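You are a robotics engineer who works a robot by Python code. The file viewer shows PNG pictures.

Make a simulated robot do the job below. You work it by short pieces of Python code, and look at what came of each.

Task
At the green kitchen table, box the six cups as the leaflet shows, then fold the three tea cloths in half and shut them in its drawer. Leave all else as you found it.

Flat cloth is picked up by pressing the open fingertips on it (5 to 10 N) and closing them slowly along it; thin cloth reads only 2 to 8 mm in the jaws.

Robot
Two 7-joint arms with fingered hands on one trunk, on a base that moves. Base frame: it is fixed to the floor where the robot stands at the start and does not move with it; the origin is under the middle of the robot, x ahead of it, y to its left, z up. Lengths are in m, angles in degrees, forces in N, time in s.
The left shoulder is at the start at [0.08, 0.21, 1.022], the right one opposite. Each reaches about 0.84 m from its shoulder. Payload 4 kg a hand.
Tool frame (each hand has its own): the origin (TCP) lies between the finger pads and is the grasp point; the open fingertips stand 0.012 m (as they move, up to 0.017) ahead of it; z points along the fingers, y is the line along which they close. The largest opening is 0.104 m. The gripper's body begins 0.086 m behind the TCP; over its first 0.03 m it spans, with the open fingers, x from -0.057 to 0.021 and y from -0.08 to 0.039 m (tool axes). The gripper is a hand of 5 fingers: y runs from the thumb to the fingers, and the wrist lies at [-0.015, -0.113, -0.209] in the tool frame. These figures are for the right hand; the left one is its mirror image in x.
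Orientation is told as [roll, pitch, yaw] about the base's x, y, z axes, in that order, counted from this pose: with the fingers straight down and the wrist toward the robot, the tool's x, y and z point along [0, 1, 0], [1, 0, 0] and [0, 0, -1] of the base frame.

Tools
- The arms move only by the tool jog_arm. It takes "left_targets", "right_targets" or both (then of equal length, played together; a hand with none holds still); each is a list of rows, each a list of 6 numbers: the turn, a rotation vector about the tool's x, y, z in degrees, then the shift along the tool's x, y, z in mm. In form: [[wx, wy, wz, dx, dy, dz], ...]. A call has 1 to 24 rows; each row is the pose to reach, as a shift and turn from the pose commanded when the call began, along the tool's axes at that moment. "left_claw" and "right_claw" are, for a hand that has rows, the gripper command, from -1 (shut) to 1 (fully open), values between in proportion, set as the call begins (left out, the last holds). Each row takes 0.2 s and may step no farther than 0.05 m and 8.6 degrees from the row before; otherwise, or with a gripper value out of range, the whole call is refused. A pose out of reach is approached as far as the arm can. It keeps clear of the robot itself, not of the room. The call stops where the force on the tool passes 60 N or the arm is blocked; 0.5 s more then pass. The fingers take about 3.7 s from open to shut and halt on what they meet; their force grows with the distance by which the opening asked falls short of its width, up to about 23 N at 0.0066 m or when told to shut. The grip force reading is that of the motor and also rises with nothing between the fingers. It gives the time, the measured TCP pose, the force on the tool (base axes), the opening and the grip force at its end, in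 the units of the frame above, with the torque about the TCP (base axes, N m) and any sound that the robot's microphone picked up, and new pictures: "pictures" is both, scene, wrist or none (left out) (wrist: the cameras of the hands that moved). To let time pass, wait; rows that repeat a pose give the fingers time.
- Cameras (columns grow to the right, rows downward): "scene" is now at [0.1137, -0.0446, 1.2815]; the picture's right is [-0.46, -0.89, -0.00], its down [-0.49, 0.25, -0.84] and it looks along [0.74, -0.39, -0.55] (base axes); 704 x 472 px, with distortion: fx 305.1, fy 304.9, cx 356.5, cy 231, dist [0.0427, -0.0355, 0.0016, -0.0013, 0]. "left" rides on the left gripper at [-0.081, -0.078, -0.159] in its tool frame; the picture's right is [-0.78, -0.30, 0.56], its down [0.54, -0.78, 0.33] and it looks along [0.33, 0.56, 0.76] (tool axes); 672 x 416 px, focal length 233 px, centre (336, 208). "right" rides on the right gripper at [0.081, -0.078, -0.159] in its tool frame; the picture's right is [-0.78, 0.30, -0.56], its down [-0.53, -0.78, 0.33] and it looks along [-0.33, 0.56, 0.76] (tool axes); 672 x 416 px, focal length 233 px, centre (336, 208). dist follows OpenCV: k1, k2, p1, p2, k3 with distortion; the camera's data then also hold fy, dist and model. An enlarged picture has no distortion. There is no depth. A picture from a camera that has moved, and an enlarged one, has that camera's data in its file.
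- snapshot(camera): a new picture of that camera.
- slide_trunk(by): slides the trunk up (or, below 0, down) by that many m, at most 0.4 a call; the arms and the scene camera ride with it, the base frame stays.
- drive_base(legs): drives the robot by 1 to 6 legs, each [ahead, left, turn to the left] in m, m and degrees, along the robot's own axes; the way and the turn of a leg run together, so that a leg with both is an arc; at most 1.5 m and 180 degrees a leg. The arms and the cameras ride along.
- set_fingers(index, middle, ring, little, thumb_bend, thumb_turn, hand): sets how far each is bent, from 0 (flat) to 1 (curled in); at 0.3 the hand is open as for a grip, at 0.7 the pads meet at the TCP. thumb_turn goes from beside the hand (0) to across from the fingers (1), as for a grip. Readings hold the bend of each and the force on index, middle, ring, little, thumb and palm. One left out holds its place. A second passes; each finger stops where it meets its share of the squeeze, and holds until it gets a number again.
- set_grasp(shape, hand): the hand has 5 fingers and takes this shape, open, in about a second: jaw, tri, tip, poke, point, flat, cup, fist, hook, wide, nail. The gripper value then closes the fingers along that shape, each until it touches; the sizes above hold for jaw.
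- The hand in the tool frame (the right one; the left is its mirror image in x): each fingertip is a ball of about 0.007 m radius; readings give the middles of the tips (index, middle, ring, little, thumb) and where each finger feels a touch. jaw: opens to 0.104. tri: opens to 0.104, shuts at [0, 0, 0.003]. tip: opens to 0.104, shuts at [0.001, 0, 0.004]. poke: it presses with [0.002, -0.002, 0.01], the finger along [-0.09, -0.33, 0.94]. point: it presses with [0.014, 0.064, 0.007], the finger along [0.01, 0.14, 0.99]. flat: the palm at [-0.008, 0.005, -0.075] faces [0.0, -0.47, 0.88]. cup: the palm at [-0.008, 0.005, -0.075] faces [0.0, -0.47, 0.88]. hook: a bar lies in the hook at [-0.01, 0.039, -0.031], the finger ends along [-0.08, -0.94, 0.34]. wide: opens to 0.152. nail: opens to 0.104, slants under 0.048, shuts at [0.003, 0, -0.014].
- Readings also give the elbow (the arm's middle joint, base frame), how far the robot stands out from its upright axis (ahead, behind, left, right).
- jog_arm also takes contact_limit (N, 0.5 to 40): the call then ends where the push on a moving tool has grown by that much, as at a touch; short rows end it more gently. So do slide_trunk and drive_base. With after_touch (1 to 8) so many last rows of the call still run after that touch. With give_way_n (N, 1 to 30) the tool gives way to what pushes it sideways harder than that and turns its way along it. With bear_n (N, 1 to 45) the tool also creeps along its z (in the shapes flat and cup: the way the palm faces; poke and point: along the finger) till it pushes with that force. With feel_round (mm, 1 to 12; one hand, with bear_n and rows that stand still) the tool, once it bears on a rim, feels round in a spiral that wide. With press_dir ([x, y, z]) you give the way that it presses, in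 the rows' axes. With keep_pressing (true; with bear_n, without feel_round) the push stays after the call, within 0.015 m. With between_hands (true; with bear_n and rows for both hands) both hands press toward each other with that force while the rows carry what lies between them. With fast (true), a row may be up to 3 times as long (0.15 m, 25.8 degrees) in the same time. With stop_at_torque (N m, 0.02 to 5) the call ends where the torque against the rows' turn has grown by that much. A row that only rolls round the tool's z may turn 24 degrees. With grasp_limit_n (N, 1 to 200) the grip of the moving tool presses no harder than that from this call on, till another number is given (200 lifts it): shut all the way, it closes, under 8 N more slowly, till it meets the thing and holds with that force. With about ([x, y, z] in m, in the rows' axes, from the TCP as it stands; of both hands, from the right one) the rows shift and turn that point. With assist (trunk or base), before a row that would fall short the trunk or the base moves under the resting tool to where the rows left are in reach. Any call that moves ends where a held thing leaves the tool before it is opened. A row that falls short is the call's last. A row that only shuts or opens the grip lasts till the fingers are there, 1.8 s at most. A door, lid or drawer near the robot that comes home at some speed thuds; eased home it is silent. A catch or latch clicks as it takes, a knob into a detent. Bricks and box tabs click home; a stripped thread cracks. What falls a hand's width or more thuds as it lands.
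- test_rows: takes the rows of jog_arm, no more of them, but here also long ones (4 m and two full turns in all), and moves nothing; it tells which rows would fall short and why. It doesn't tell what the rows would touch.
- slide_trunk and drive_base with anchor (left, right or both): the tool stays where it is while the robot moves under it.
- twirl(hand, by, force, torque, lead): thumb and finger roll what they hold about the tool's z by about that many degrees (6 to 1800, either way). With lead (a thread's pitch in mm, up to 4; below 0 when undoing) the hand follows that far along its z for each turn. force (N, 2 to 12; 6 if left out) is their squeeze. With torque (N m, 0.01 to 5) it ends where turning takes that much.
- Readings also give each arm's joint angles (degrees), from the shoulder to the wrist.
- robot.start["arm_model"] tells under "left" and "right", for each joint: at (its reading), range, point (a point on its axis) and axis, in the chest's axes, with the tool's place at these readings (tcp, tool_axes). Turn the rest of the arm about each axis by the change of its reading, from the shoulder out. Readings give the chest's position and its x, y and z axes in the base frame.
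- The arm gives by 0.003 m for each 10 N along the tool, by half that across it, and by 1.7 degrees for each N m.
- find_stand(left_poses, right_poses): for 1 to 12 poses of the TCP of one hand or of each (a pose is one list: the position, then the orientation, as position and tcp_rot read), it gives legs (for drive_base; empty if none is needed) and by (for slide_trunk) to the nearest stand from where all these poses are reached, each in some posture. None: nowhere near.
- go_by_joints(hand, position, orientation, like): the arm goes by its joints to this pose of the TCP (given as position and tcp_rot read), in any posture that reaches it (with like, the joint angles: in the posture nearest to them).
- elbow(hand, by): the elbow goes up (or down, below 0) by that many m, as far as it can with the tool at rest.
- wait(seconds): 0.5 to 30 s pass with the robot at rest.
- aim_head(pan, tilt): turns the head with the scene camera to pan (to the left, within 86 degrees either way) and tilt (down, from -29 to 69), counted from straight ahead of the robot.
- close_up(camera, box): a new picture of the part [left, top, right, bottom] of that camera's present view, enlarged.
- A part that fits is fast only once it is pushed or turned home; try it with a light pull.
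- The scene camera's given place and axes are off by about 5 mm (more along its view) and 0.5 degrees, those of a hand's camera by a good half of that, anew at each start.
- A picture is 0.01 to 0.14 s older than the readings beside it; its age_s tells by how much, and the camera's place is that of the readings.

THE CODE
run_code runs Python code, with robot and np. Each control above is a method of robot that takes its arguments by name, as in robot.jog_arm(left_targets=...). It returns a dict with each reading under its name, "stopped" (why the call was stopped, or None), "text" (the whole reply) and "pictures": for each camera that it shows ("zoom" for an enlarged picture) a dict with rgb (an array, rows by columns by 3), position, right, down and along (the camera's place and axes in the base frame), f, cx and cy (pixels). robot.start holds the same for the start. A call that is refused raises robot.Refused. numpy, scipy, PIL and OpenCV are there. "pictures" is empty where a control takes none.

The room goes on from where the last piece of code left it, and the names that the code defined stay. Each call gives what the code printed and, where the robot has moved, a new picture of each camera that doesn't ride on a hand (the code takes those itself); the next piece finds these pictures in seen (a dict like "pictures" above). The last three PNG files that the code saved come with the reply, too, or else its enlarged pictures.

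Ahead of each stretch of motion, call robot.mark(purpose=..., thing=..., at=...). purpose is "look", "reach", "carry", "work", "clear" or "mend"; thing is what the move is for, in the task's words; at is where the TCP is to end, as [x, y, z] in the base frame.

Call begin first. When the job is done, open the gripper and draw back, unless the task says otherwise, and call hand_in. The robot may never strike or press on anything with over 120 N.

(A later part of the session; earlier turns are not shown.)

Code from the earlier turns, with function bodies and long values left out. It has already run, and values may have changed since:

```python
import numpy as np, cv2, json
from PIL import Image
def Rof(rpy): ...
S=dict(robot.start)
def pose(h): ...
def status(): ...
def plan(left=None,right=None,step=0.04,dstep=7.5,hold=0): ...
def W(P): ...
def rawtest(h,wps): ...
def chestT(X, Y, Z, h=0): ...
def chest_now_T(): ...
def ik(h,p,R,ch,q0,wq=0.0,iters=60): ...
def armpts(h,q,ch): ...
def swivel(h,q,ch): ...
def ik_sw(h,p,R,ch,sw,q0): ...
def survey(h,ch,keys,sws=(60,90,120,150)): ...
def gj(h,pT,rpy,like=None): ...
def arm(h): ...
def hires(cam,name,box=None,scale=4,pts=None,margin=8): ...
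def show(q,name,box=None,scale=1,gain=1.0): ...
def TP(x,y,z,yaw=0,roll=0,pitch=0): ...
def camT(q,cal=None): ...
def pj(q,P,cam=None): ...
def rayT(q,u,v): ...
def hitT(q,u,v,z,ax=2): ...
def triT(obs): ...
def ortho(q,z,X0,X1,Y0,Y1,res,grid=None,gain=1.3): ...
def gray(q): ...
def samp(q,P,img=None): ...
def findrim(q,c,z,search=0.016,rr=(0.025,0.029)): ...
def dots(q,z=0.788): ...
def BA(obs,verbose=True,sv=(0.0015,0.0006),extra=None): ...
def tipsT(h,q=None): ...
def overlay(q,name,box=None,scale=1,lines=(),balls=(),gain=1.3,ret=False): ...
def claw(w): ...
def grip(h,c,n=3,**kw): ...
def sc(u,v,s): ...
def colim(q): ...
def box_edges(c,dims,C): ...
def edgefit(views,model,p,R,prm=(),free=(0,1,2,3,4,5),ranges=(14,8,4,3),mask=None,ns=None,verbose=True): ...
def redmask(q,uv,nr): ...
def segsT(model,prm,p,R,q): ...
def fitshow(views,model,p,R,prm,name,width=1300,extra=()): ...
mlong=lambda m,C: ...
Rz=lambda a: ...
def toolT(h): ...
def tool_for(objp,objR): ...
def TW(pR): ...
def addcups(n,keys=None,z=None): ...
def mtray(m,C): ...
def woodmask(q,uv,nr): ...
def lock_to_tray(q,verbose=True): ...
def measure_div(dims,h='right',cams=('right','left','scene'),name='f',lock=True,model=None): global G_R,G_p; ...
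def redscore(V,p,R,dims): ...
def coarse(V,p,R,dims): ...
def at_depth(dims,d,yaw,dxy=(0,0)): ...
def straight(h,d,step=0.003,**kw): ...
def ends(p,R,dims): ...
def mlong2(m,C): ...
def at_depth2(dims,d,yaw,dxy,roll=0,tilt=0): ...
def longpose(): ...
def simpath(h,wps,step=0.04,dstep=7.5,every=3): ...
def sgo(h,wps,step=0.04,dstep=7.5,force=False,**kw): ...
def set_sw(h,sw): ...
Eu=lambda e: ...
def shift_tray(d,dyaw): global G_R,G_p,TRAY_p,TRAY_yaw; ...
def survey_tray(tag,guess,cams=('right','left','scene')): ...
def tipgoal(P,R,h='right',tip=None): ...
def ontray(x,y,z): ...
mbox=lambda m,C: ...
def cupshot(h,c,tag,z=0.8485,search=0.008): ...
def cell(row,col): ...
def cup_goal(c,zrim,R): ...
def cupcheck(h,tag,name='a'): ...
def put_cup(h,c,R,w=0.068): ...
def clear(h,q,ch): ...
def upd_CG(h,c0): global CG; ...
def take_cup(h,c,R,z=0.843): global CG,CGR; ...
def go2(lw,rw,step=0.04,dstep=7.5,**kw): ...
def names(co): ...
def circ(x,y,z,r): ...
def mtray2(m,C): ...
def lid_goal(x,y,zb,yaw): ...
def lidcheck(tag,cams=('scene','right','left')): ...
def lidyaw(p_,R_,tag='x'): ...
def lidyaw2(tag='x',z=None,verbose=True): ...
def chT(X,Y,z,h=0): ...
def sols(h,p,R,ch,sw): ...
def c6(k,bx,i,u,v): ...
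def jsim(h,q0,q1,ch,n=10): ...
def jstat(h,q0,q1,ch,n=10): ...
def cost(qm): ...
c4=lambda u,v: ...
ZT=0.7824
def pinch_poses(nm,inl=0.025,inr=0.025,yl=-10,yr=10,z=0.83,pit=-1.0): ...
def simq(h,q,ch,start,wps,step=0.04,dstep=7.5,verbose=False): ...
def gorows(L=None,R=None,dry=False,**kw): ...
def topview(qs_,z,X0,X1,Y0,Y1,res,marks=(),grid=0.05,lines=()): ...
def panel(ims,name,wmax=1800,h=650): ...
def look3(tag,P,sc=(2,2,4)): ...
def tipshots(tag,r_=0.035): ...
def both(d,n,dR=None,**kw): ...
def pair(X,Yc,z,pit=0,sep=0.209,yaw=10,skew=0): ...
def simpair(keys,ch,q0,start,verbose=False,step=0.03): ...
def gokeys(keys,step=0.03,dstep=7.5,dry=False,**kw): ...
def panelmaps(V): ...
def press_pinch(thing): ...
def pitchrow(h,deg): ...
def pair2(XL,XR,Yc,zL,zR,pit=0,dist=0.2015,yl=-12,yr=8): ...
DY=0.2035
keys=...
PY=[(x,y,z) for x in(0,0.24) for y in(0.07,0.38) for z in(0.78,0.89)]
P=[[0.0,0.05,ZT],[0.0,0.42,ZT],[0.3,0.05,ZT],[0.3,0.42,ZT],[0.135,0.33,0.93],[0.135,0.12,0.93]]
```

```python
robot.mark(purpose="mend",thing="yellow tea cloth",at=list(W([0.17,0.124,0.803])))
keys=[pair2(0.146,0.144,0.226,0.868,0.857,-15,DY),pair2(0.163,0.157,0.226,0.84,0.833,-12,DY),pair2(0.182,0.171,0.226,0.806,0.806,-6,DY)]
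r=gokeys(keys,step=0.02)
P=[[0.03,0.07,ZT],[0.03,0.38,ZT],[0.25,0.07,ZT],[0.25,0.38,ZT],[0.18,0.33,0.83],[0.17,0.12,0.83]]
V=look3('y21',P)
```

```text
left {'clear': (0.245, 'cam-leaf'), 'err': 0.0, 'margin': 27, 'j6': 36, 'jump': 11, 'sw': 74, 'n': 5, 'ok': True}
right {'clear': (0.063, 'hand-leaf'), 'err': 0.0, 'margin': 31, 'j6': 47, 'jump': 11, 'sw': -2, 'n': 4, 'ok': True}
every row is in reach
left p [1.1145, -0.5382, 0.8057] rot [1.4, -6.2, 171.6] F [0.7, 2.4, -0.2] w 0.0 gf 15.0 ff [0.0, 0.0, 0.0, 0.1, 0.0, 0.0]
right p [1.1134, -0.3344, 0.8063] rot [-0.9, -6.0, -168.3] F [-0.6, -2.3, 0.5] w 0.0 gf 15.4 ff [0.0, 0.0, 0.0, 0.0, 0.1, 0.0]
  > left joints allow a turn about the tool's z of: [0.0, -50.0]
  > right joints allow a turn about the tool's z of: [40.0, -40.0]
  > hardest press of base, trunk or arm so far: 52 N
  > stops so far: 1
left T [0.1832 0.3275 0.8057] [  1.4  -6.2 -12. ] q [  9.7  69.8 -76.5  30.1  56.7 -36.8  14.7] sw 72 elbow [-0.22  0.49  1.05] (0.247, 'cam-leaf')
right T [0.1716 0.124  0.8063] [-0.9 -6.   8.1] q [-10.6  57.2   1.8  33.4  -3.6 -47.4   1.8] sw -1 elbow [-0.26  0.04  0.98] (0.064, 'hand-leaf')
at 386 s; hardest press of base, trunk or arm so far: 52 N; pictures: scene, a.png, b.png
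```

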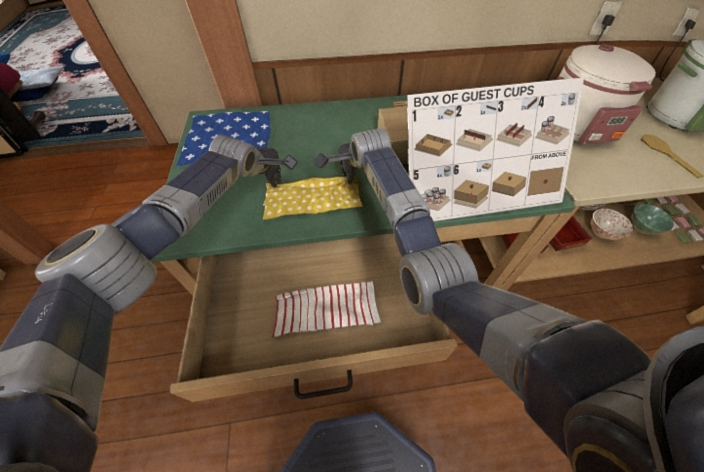

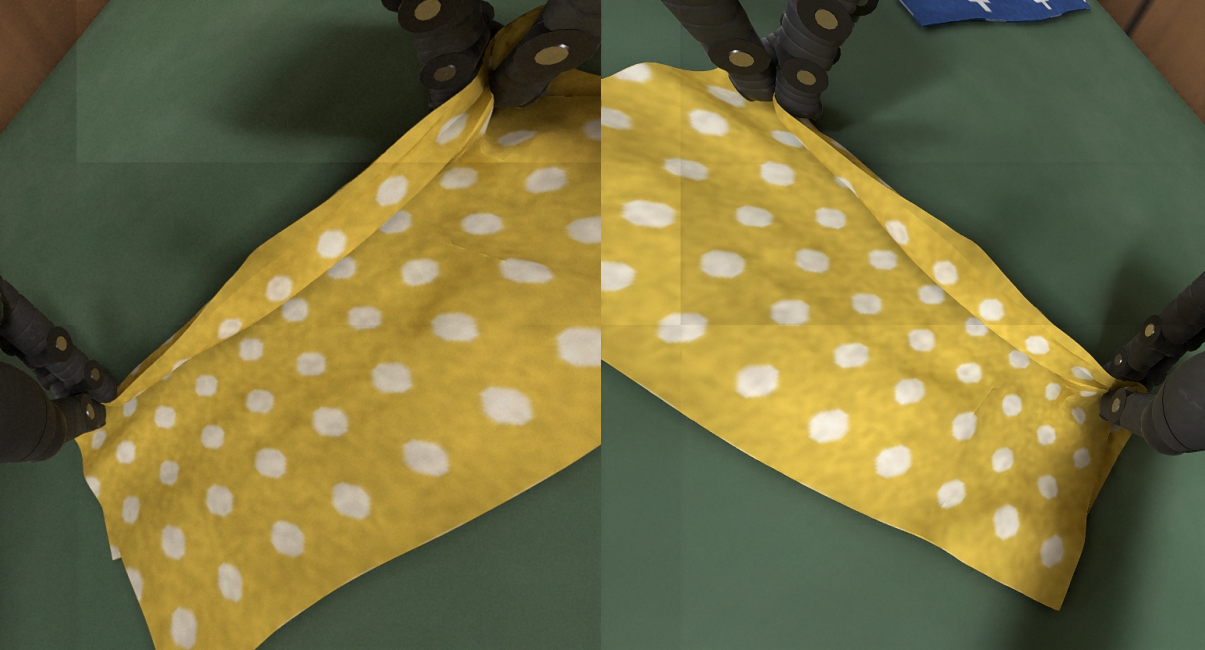

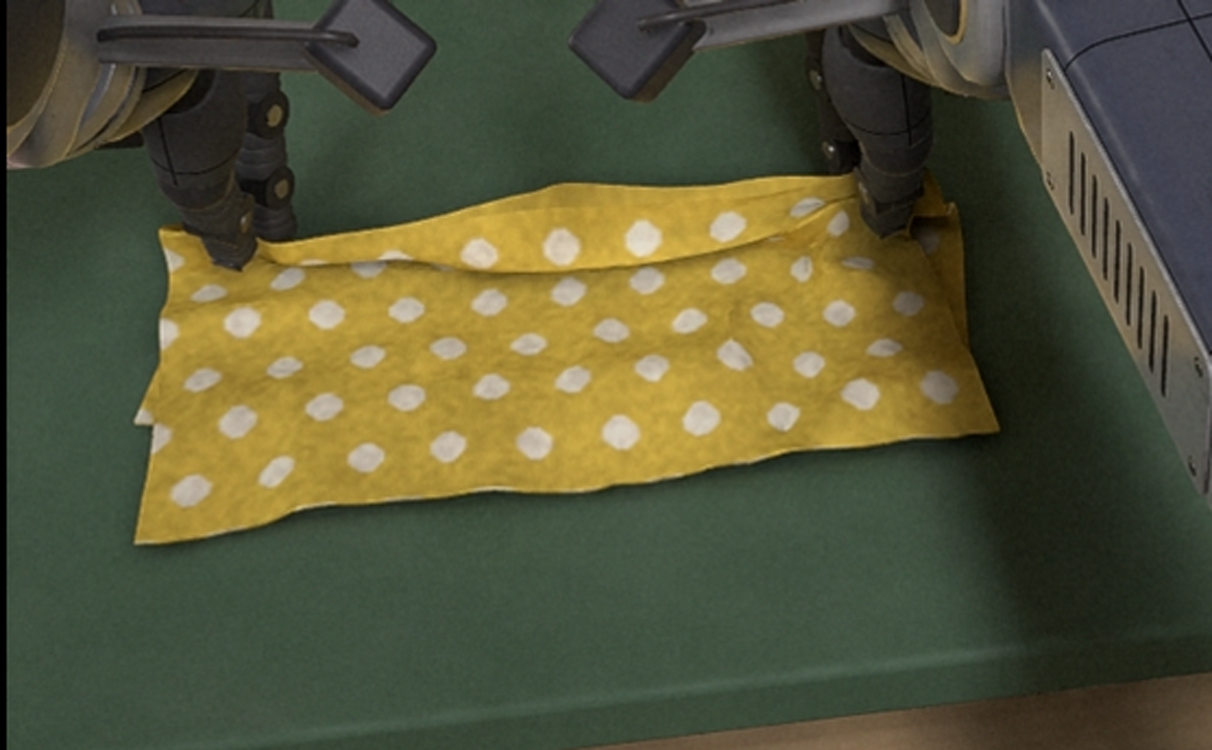

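```python
P=[[0.02,0.06,ZT],[0.02,0.39,ZT],[0.25,0.06,ZT],[0.25,0.39,ZT]]
V=look3('y21',P)
im=topview(V,ZT+0.002,0.0,0.26,0.05,0.40,0.0006,grid=0.05)
print(im.shape)
Image.fromarray(im).save('c.png')
```

```text
(434, 1752, 3)
at 386 s; hardest press of base, trunk or arm so far: 52 N; pictures: a.png, b.png, c.png
```

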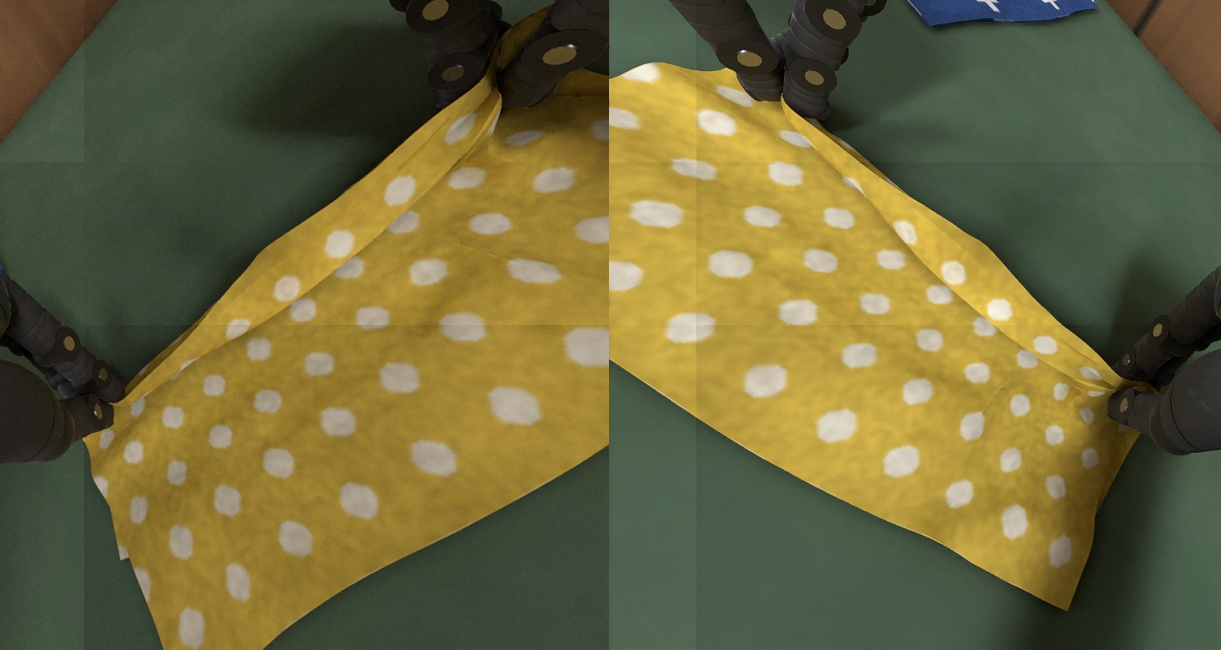

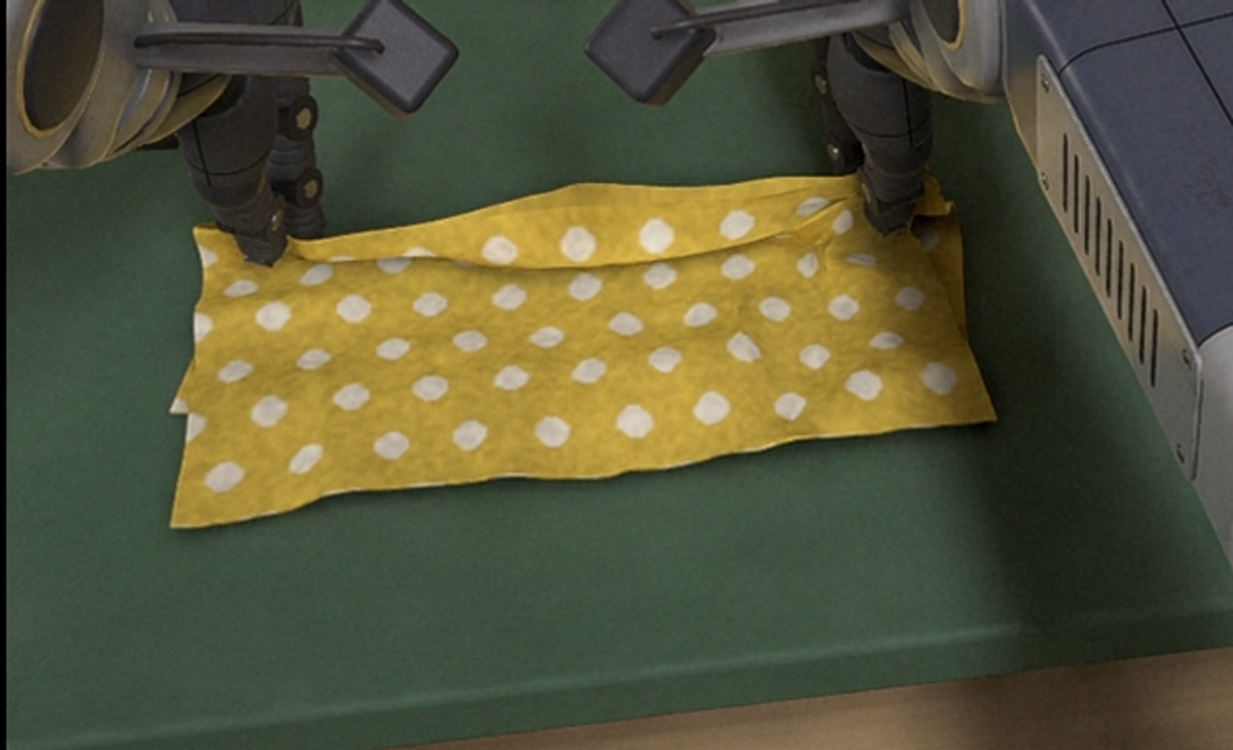

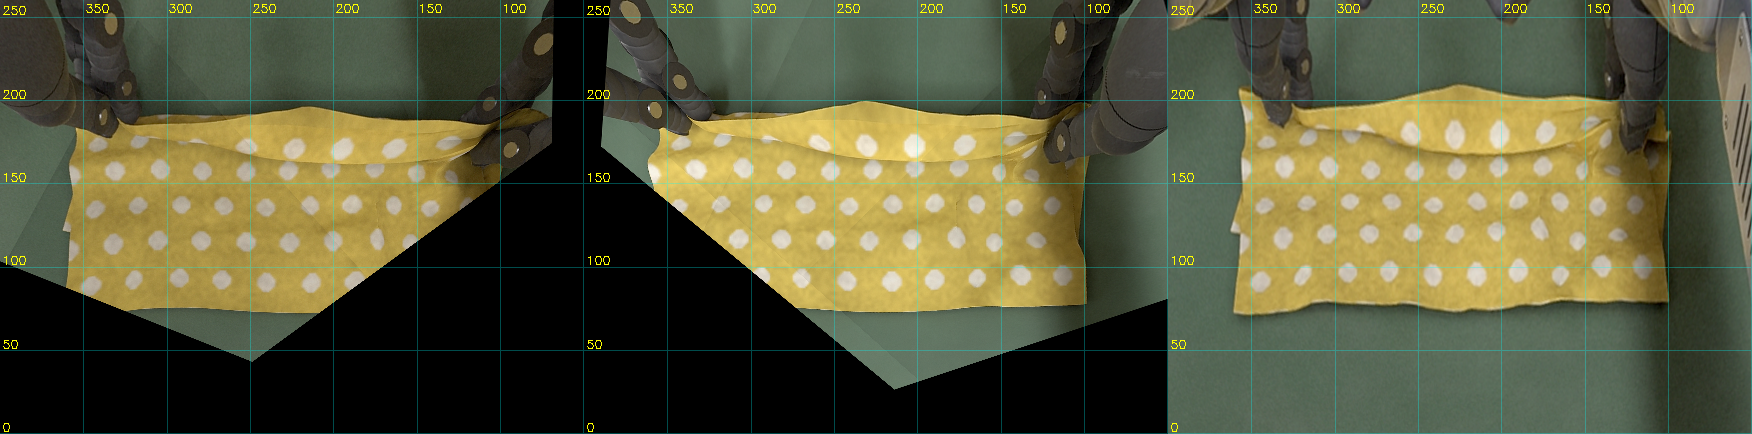

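```python
robot.mark(purpose="mend",thing="yellow tea cloth",at=list(W([0.107,0.124,0.835])))
cur={h:toolT(h) for h in('left','right')}
keysL=[(np.array([0.183,0.3285,0.85]),Rof([0,-3,-10])),(np.array([0.145,0.332,0.855]),Rof([0,-1,-7])),(np.array([0.102,0.335,0.838]),Rof([0,0,-5]))]
keysR=[(np.array([0.172,0.124,0.85]),Rof([0,-3,7])),(np.array([0.14,0.124,0.855]),Rof([0,-1,6])),(np.array([0.108,0.124,0.838]),Rof([0,0,5]))]
pl=plan([TW(k) for k in keysL],[TW(k) for k in keysR],0.02,7)
for h,k in(('left',keysL),('right',keysR)): print(simpath(h,[TW(x) for x in k],0.02,7,0))
L=[pose('left')]*4+list(pl['left']); R_=[pose('right')]*4+list(pl['right'])
r=gorows(L,R_,left_claw=claw(0.044),right_claw=claw(0.044))
P=[[0.02,0.06,ZT],[0.02,0.39,ZT],[0.25,0.06,ZT],[0.25,0.39,ZT]]
V=look3('y22',P)
im=topview(V,ZT+0.002,0.0,0.26,0.05,0.40,0.0006,grid=0.05,marks=list(tipsT('left')[[0,1,4]])+list(tipsT('right')[[0,1,4]]))
Image.fromarray(im).save('c.png')
```

```text
{'clear': (0.245, 'cam-leaf'), 'err': 0.0, 'margin': 28, 'j6': 40, 'jump': 8, 'sw': 73, 'n': 7, 'ok': True}
{'clear': (0.064, 'hand-leaf'), 'err': 0.0, 'margin': 31, 'j6': 51, 'jump': 7, 'sw': -2, 'n': 6, 'ok': True}
every row is in reach
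left p [1.1965, -0.5413, 0.8382] rot [-0.1, 0.0, 178.5] F [-0.1, 0.9, 1.0] w 0.0454 gf 0.1 ff [0.1, 0.0, 0.0, 0.0, 0.0, 0.0]
right p [1.1776, -0.3306, 0.8372] rot [-0.1, 0.0, -171.6] F [0.8, -0.6, -0.4] w 0.0432 gf 0.0 ff [0.1, 0.0, 0.0, 0.1, 0.1, 0.0]
  > left joints allow a turn about the tool's z of: [70.0, -80.0]
  > right joints allow a turn about the tool's z of: [70.0, -70.0]
  > hardest press of base, trunk or arm so far: 52 N
  > stops so far: 1
left T [0.1015 0.3356 0.8382] [-0.1  0.  -5.1] q [ 24.2  71.2 -83.7  60.7  48.2 -55.4  39.1] sw 75 elbow [-0.24  0.55  1.06] (0.263, 'cam-leaf')
right T [0.1073 0.1242 0.8372] [-0.1  0.   4.8] q [-12.6  49.3   1.8  55.8  -5.3 -68.2   6.1] sw -1 elbow [-0.29  0.05  0.95] (0.07, 'hand-leaf')
at 390 s; hardest press of base, trunk or arm so far: 52 N; pictures: scene, a.png, b.png, c.png
```

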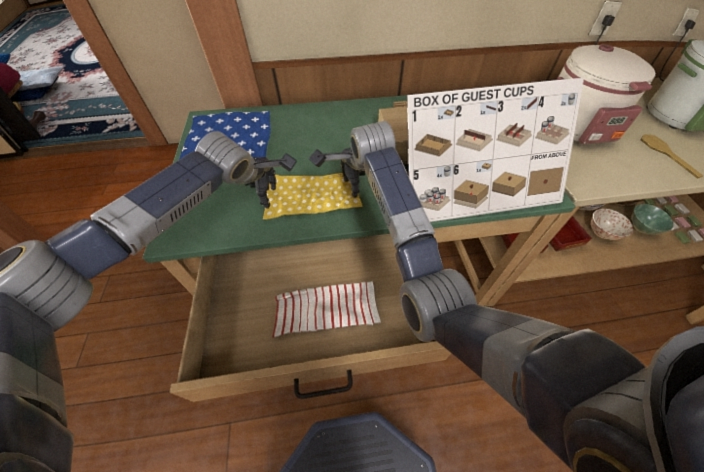

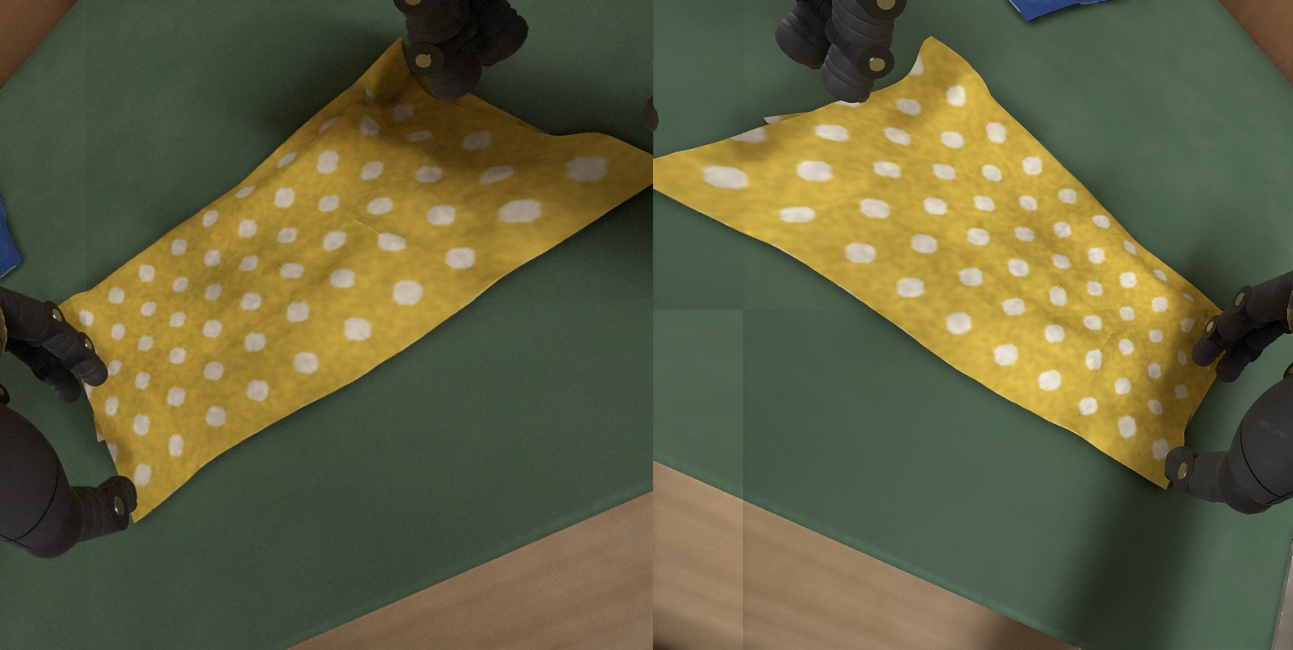

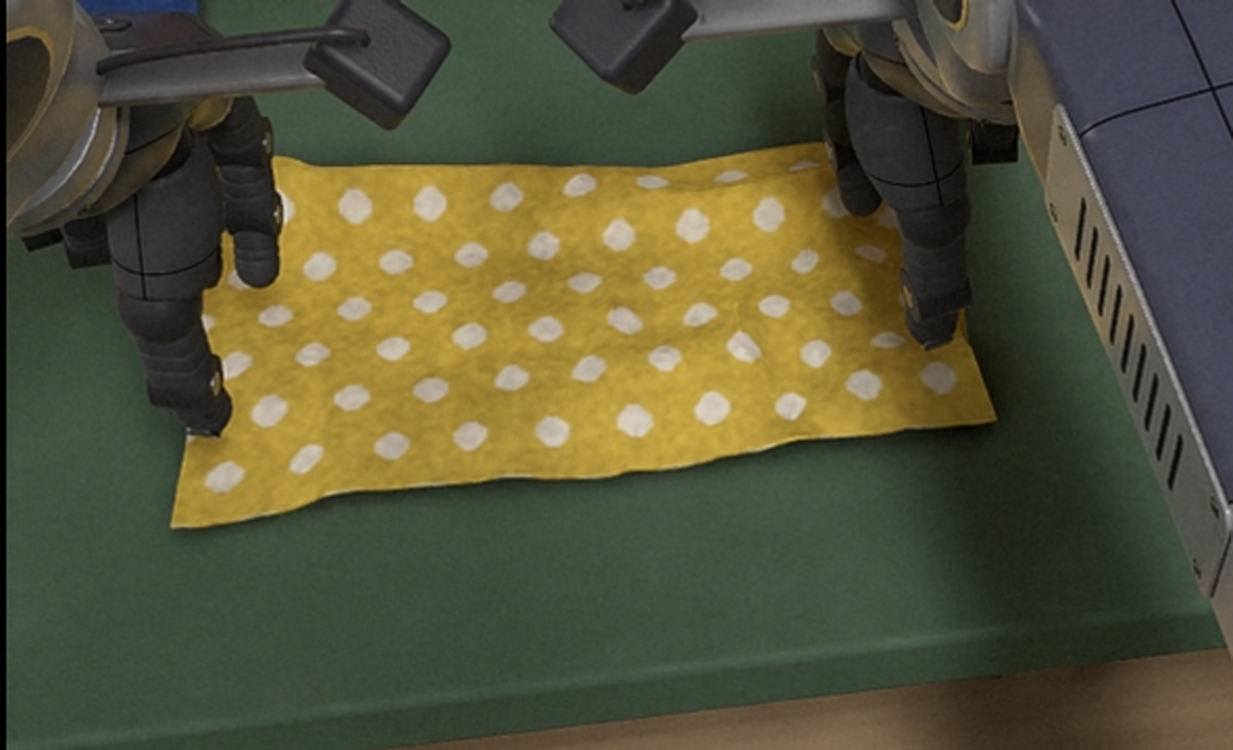

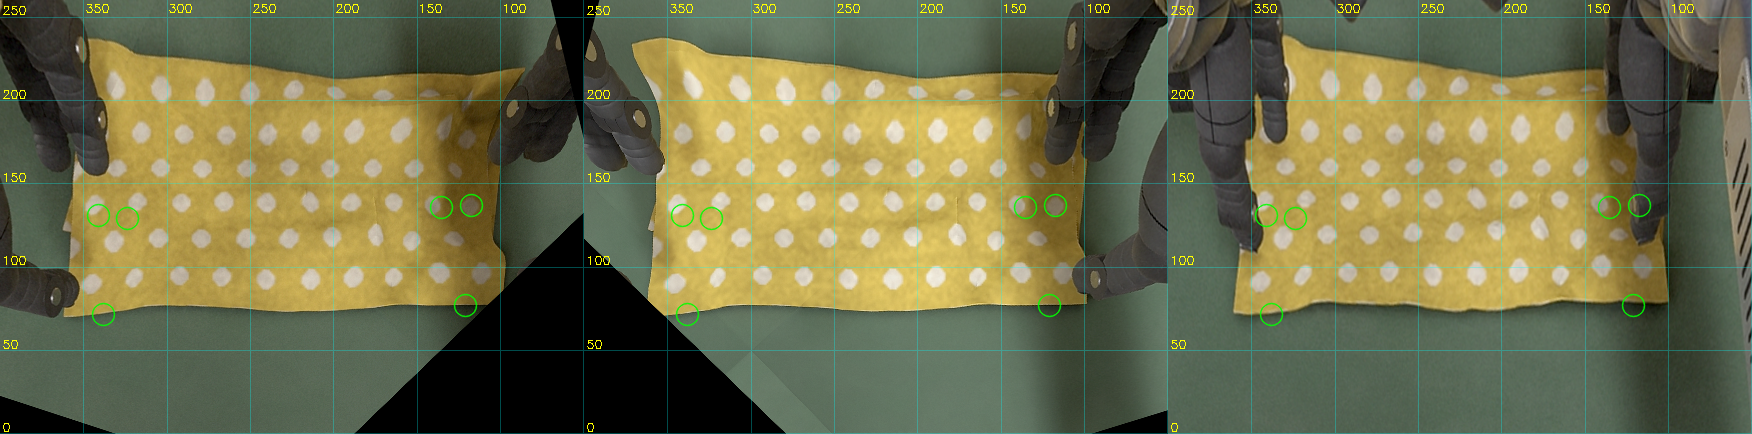

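```python
print(S['left_fingertips'],S['right_fingertips'])
P=[[0.06,0.08,ZT],[0.06,0.38,ZT],[0.24,0.08,ZT+0.02],[0.24,0.38,ZT+0.02]]
V=look3('y22',P,sc=(3,3,5))
ims=[topview(V,z,0.06,0.26,0.07,0.39,0.0005,grid=0.05) for z in (ZT+0.002,ZT+0.012,ZT+0.022)]
Image.fromarray(np.vstack(ims)).save('c.png')
```

```text
[[-0.0093, 0.0285, 0.0039], [0.0083, 0.0291, 0.0038], [0.0258, -0.0071, -0.0561], [0.036, -0.0086, -0.0615], [-0.0002, -0.0298, 0.0026]] [[0.0091, 0.0291, 0.0036], [-0.009, 0.0288, 0.0043], [-0.0247, -0.0071, -0.0554], [-0.0358, -0.0081, -0.0618], [-0.0007, -0.0304, 0.0031]]
at 390 s; hardest press of base, trunk or arm so far: 52 N; pictures: a.png, b.png, c.png
```

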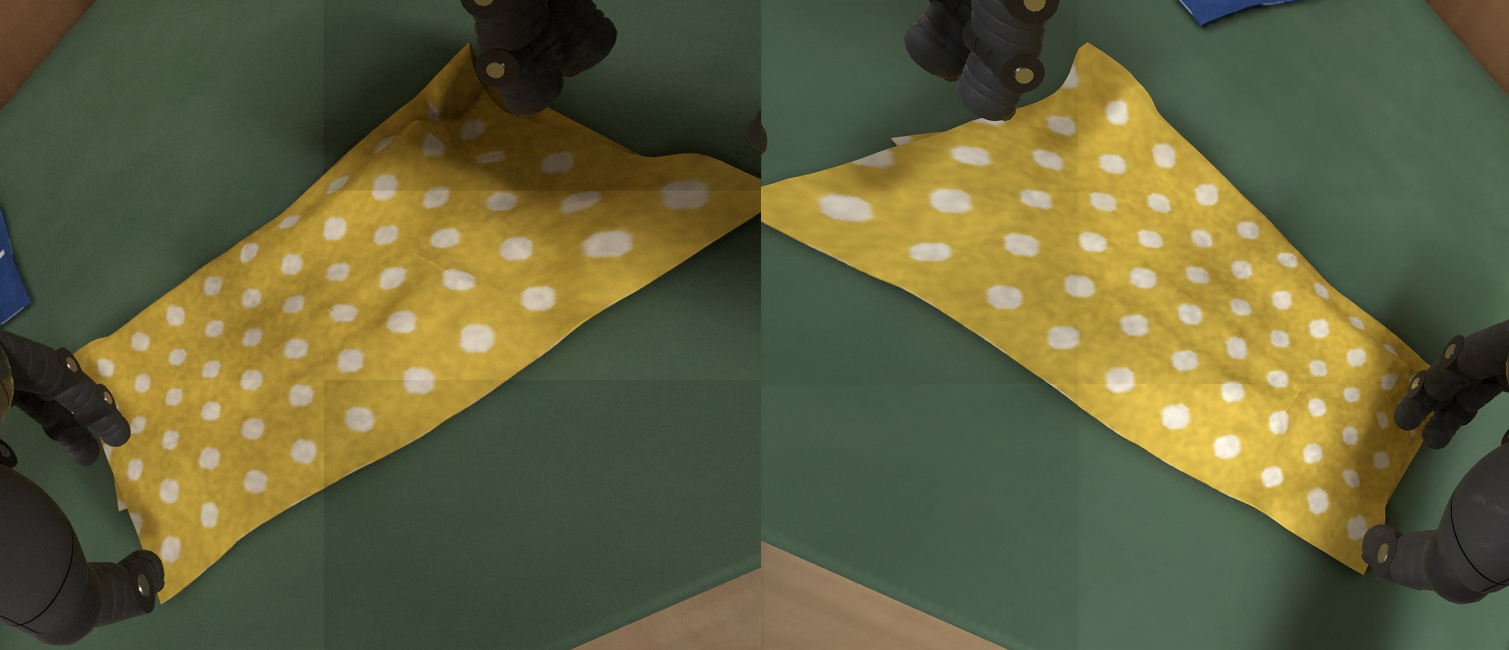

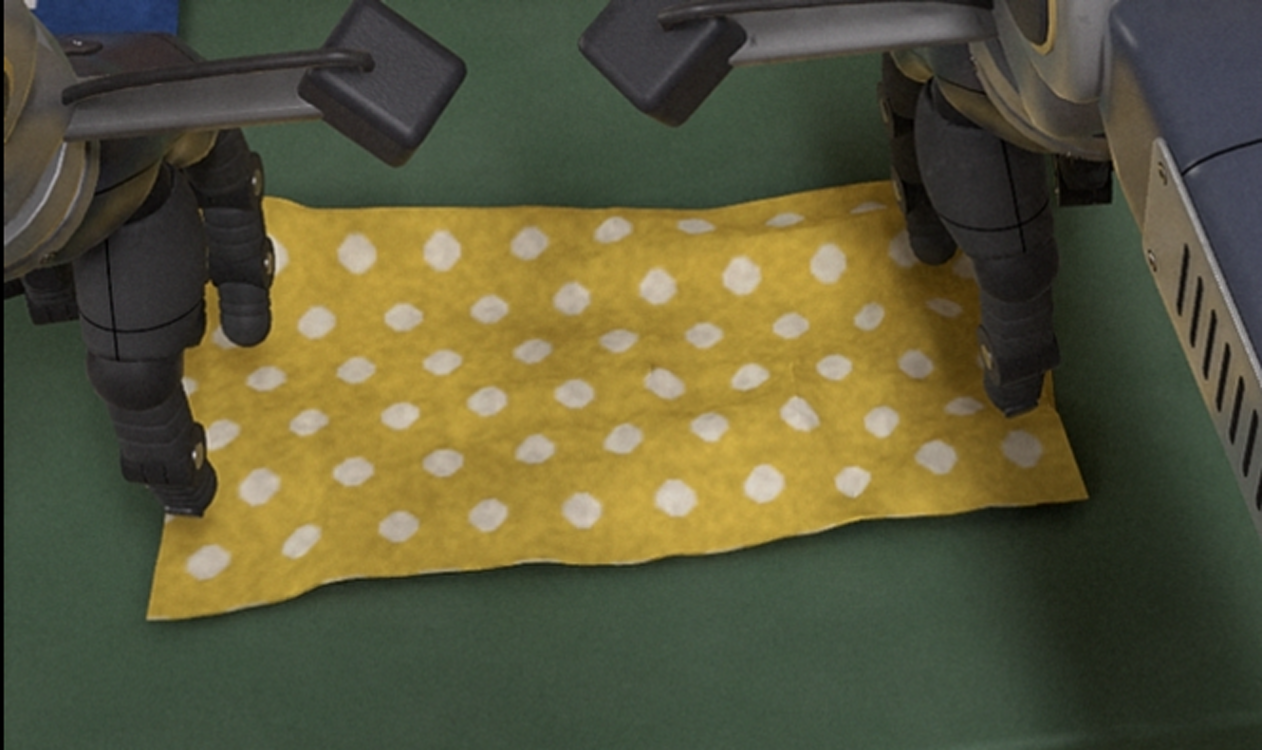

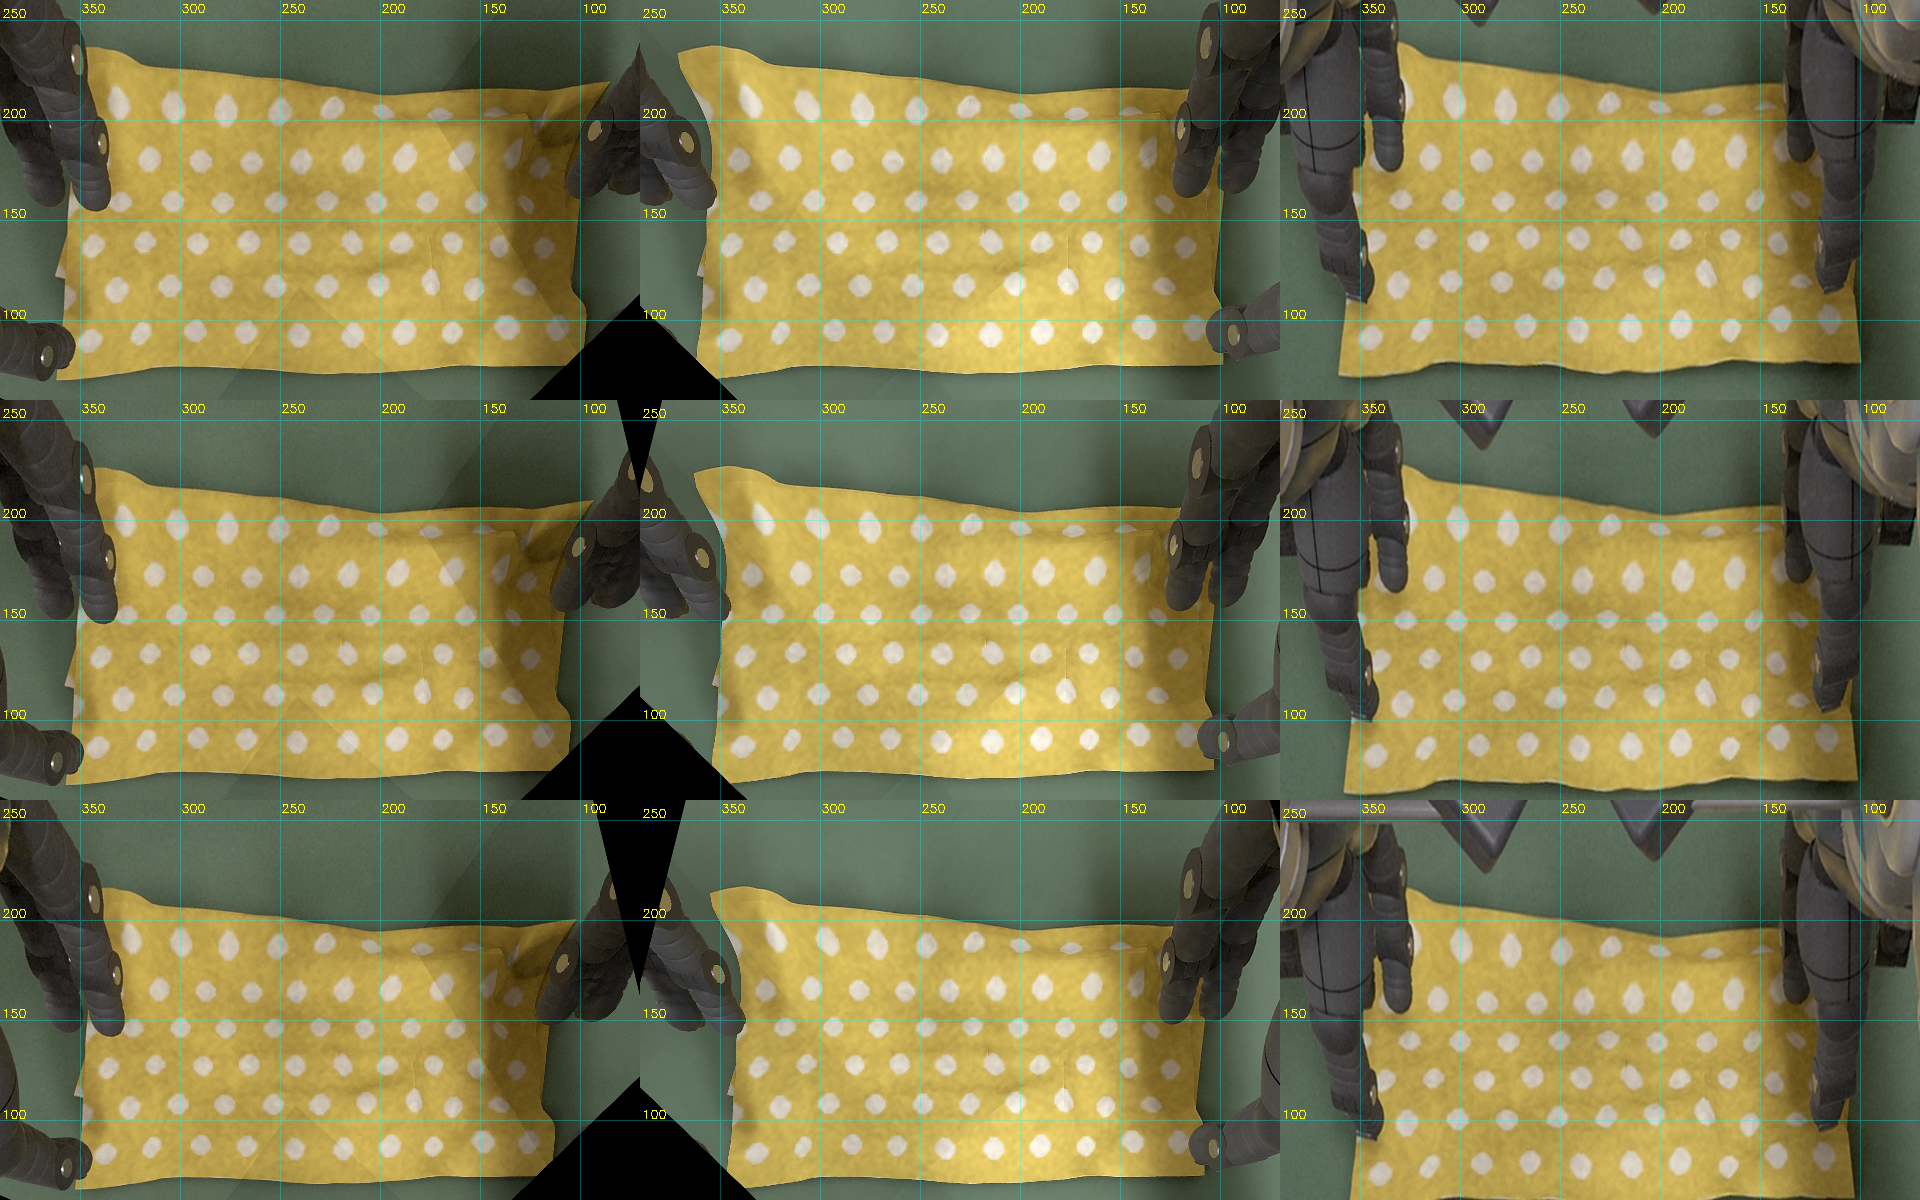

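```python
def thumbpose(h,P,R):
    t=np.array(S[h+'_fingertips'][4]); return (np.array(P)-R@t,R)
RL=Rof([0,-12,-5]); RR=Rof([0,-12,5])
kL=thumbpose('left',[0.0785,0.338,ZT+0.0115],RL); kR=thumbpose('right',[0.084,0.122,ZT+0.0115],RR)
print(kL[0],kR[0])
robot.mark(purpose="work",thing="yellow tea cloth",at=list(W(kR[0]+[0.018,0,-0.003])))
r=gokeys([(kL,kR)],step=0.015,dstep=5)
print(tipsT('left')[[0,1,4]],tipsT('right')[[0,1,4]])
P=[[0.04,0.08,ZT],[0.04,0.38,ZT],[0.24,0.08,ZT+0.02],[0.24,0.38,ZT+0.02]]
V=look3('y23',P,sc=(3,3,5))
Image.fromarray(topview(V,ZT+0.002,0.04,0.26,0.07,0.39,0.0005,grid=0.05,marks=list(tipsT('left')[[0,1,4]])+list(tipsT('right')[[0,1,4]]))).save('c.png')
```

```text
[0.107  0.3357 0.8026] [0.1129 0.1252 0.8033]
left {'clear': (0.262, 'cam-leaf'), 'err': 0.0, 'margin': 55, 'j6': 44, 'jump': 8, 'sw': 73, 'n': 3, 'ok': True}
right {'clear': (0.067, 'hand-leaf'), 'err': 0.0, 'margin': 52, 'j6': 51, 'jump': 6, 'sw': -1, 'n': 3, 'ok': True}
every row is in reach
left p [1.1918, -0.5408, 0.8035] rot [0.3, -11.7, 178.5] F [-0.2, -0.6, 0.7] w 0.0454 gf 0.0 ff [0.0, 0.0, 0.1, 0.0, 0.1, 0.1]
right p [1.1719, -0.3316, 0.8043] rot [0.1, -12.0, -171.2] F [-0.1, 0.3, 0.7] w 0.0432 gf 0.0 ff [0.0, 0.0, 0.0, 0.0, 0.0, 0.1]
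  > left joints allow a turn about the tool's z of: [20.0, -90.0]
  > right joints allow a turn about the tool's z of: [80.0, -80.0]
  > hardest press of base, trunk or arm so far: 52 N
  > stops so far: 1
left T [0.1062 0.3349 0.8035] [  0.3 -11.7  -5.1] q [ 28.3  63.4 -88.4  65.7  27.  -44.1  53.2] sw 73 elbow [-0.27  0.56  1.03] (0.262, 'cam-leaf')
right T [0.1131 0.1248 0.8043] [  0.1 -12.    5.2] q [-12.7  38.7   1.3  61.3  -6.6 -51.1   7.7] sw -1 elbow [-0.33  0.04  0.91] (0.067, 'hand-leaf')
[[0.134  0.3231 0.8054]
 [0.1361 0.3406 0.8057]
 [0.0776 0.3372 0.7949]] [[0.1413 0.1366 0.8068]
 [0.1428 0.1185 0.8061]
 [0.0842 0.1215 0.7949]]
at 391 s; hardest press of base, trunk or arm so far: 52 N; pictures: scene, a.png, b.png, c.png
```

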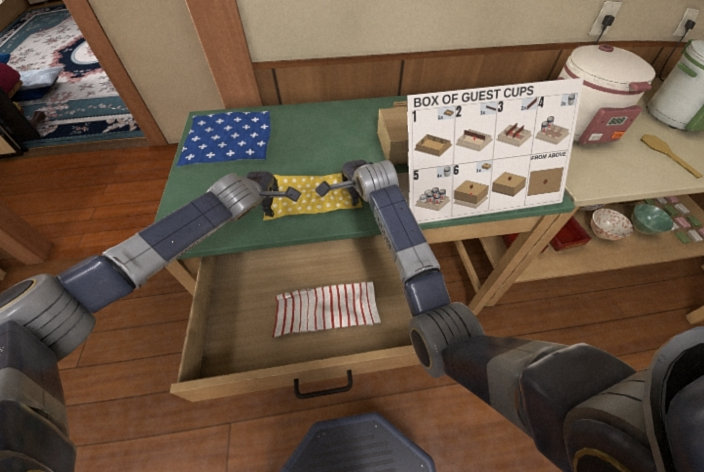

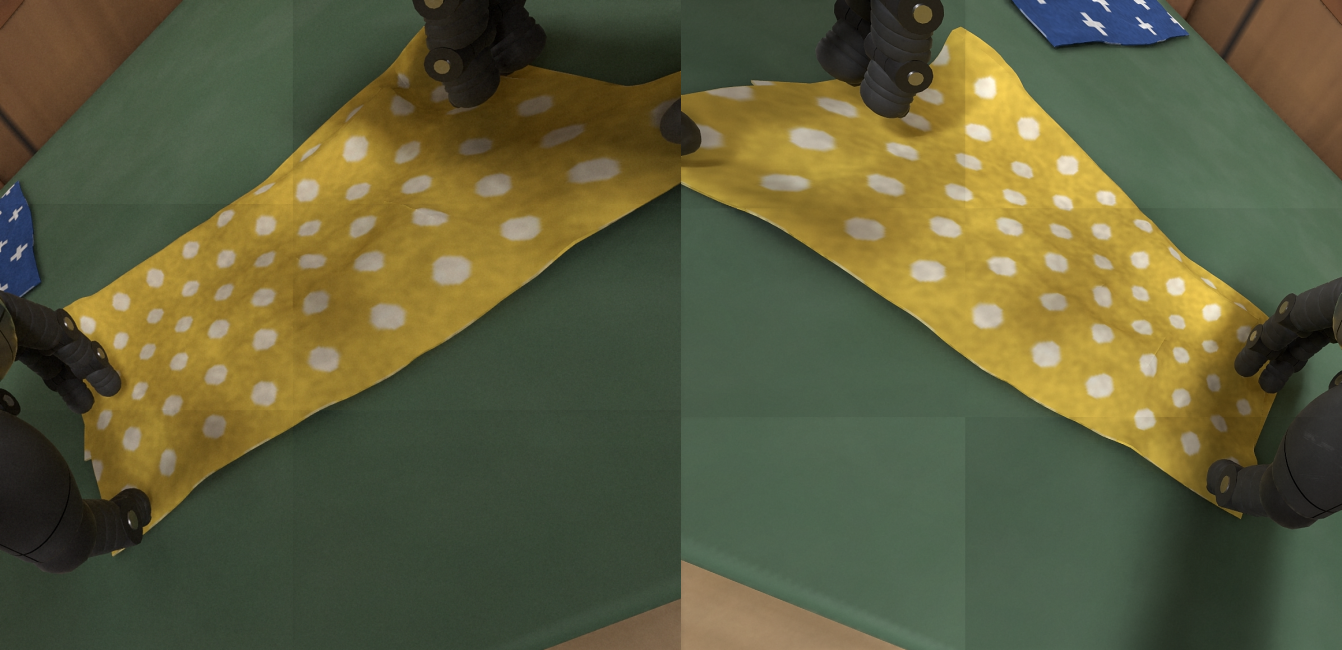

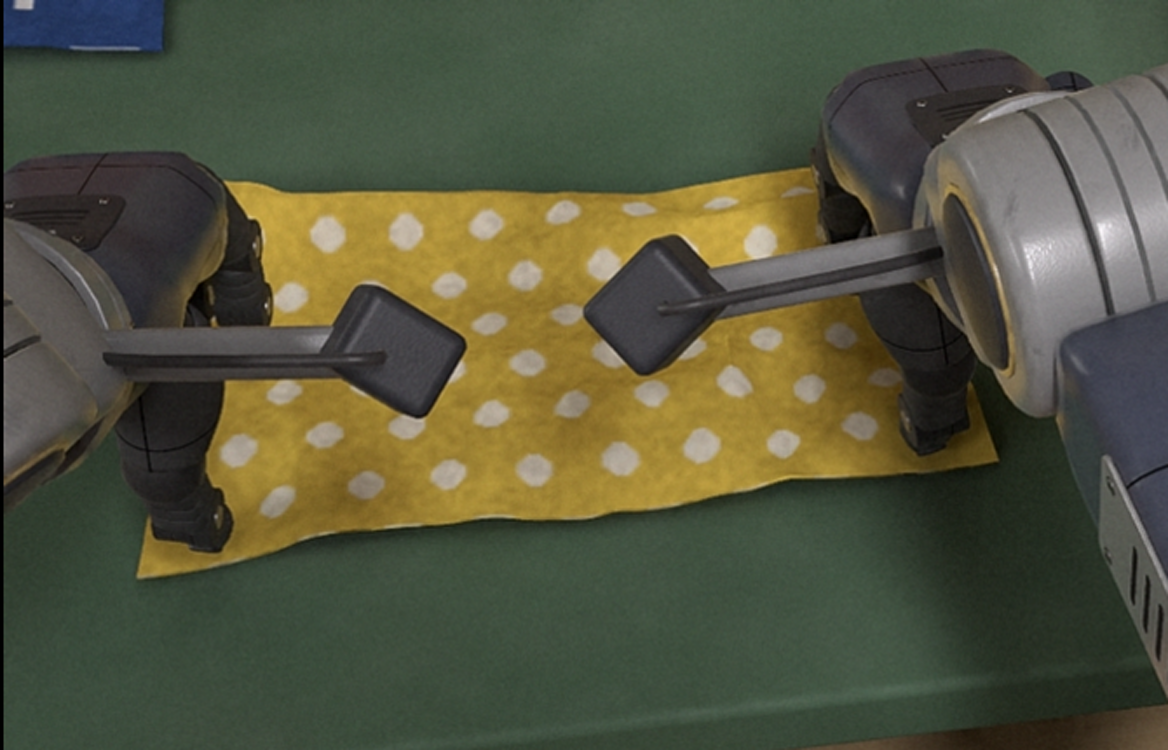

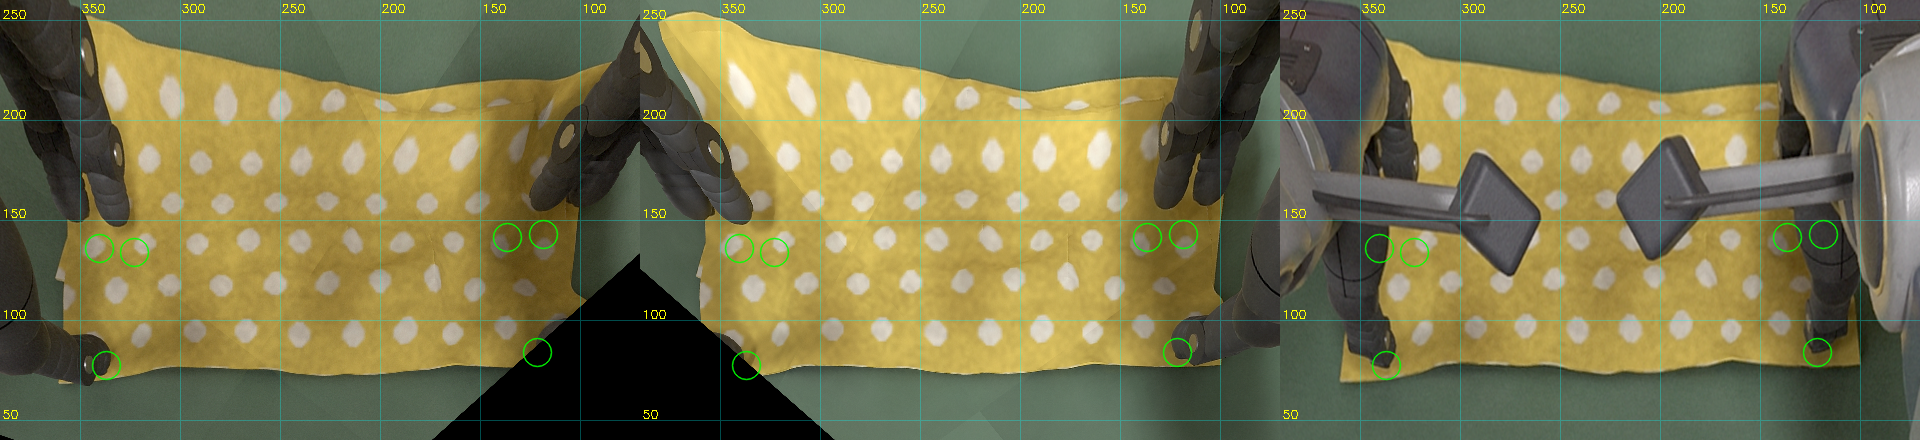

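```python
pL,RL_=toolT('left'); pR,RR_=toolT('right')
L=[TW((pL,RL_))]*4+[TW((pL+np.array([0.039*f,0,0]),RL_)) for f in(0.12,0.32,0.55,0.78,0.93,1)]
R_=[TW((pR,RR_))]*4+[TW((pR+np.array([0.02*f,0,0]),RR_)) for f in(0.12,0.32,0.55,0.78,0.93,1)]
r=gorows(L,R_,bear_n=4,press_dir=[0,-0.205,0.979])
print(tipsT('left')[[0,1,4]],tipsT('right')[[0,1,4]])
P=[[0.06,0.08,ZT],[0.06,0.38,ZT],[0.26,0.08,ZT+0.02],[0.26,0.38,ZT+0.02]]
V=look3('y24',P,sc=(3,3,5))
Image.fromarray(topview(V,ZT+0.002,0.04,0.28,0.07,0.39,0.0005,grid=0.05,marks=list(tipsT('left')[[0,1,4]])+list(tipsT('right')[[0,1,4]]))).save('c.png')
```

```text
every row is in reach
left p [1.1526, -0.5435, 0.7982] rot [0.3, -11.7, 178.5] F [0.0, 1.1, 0.7] w 0.0437 gf 0.1 ff [0.0, 0.1, 0.0, 0.0, 0.0, 0.0]
right p [1.1525, -0.3327, 0.7993] rot [0.2, -11.8, -171.2] F [3.5, -0.6, 3.2] w 0.043 gf 0.1 ff [0.0, 0.1, 0.0, 0.1, 0.0, 0.1]
  > left joints allow a turn about the tool's z of: [10.0, -70.0]
  > right joints allow a turn about the tool's z of: [70.0, -70.0]
  > hardest press of base, trunk or arm so far: 52 N
  > stops so far: 1
left T [0.1455 0.3351 0.7982] [  0.3 -11.7  -5.1] q [ 21.3  65.3 -85.7  52.2  33.1 -38.3  47.1] sw 75 elbow [-0.25  0.54  1.03] (0.251, 'cam-leaf')
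right T [0.1325 0.1247 0.7993] [  0.2 -11.8   5.2] q [-12.1  42.6   1.3  54.1  -6.4 -48.    7.5] sw -1 elbow [-0.31  0.04  0.93] (0.067, 'hand-leaf')
[[0.1733 0.3233 0.8001]
 [0.1754 0.3408 0.8004]
 [0.1194 0.3373 0.7889]] [[0.1608 0.1365 0.8018]
 [0.1623 0.1184 0.8009]
 [0.1061 0.1225 0.7907]]
at 394 s; hardest press of base, trunk or arm so far: 52 N; pictures: scene, a.png, b.png, c.png
```

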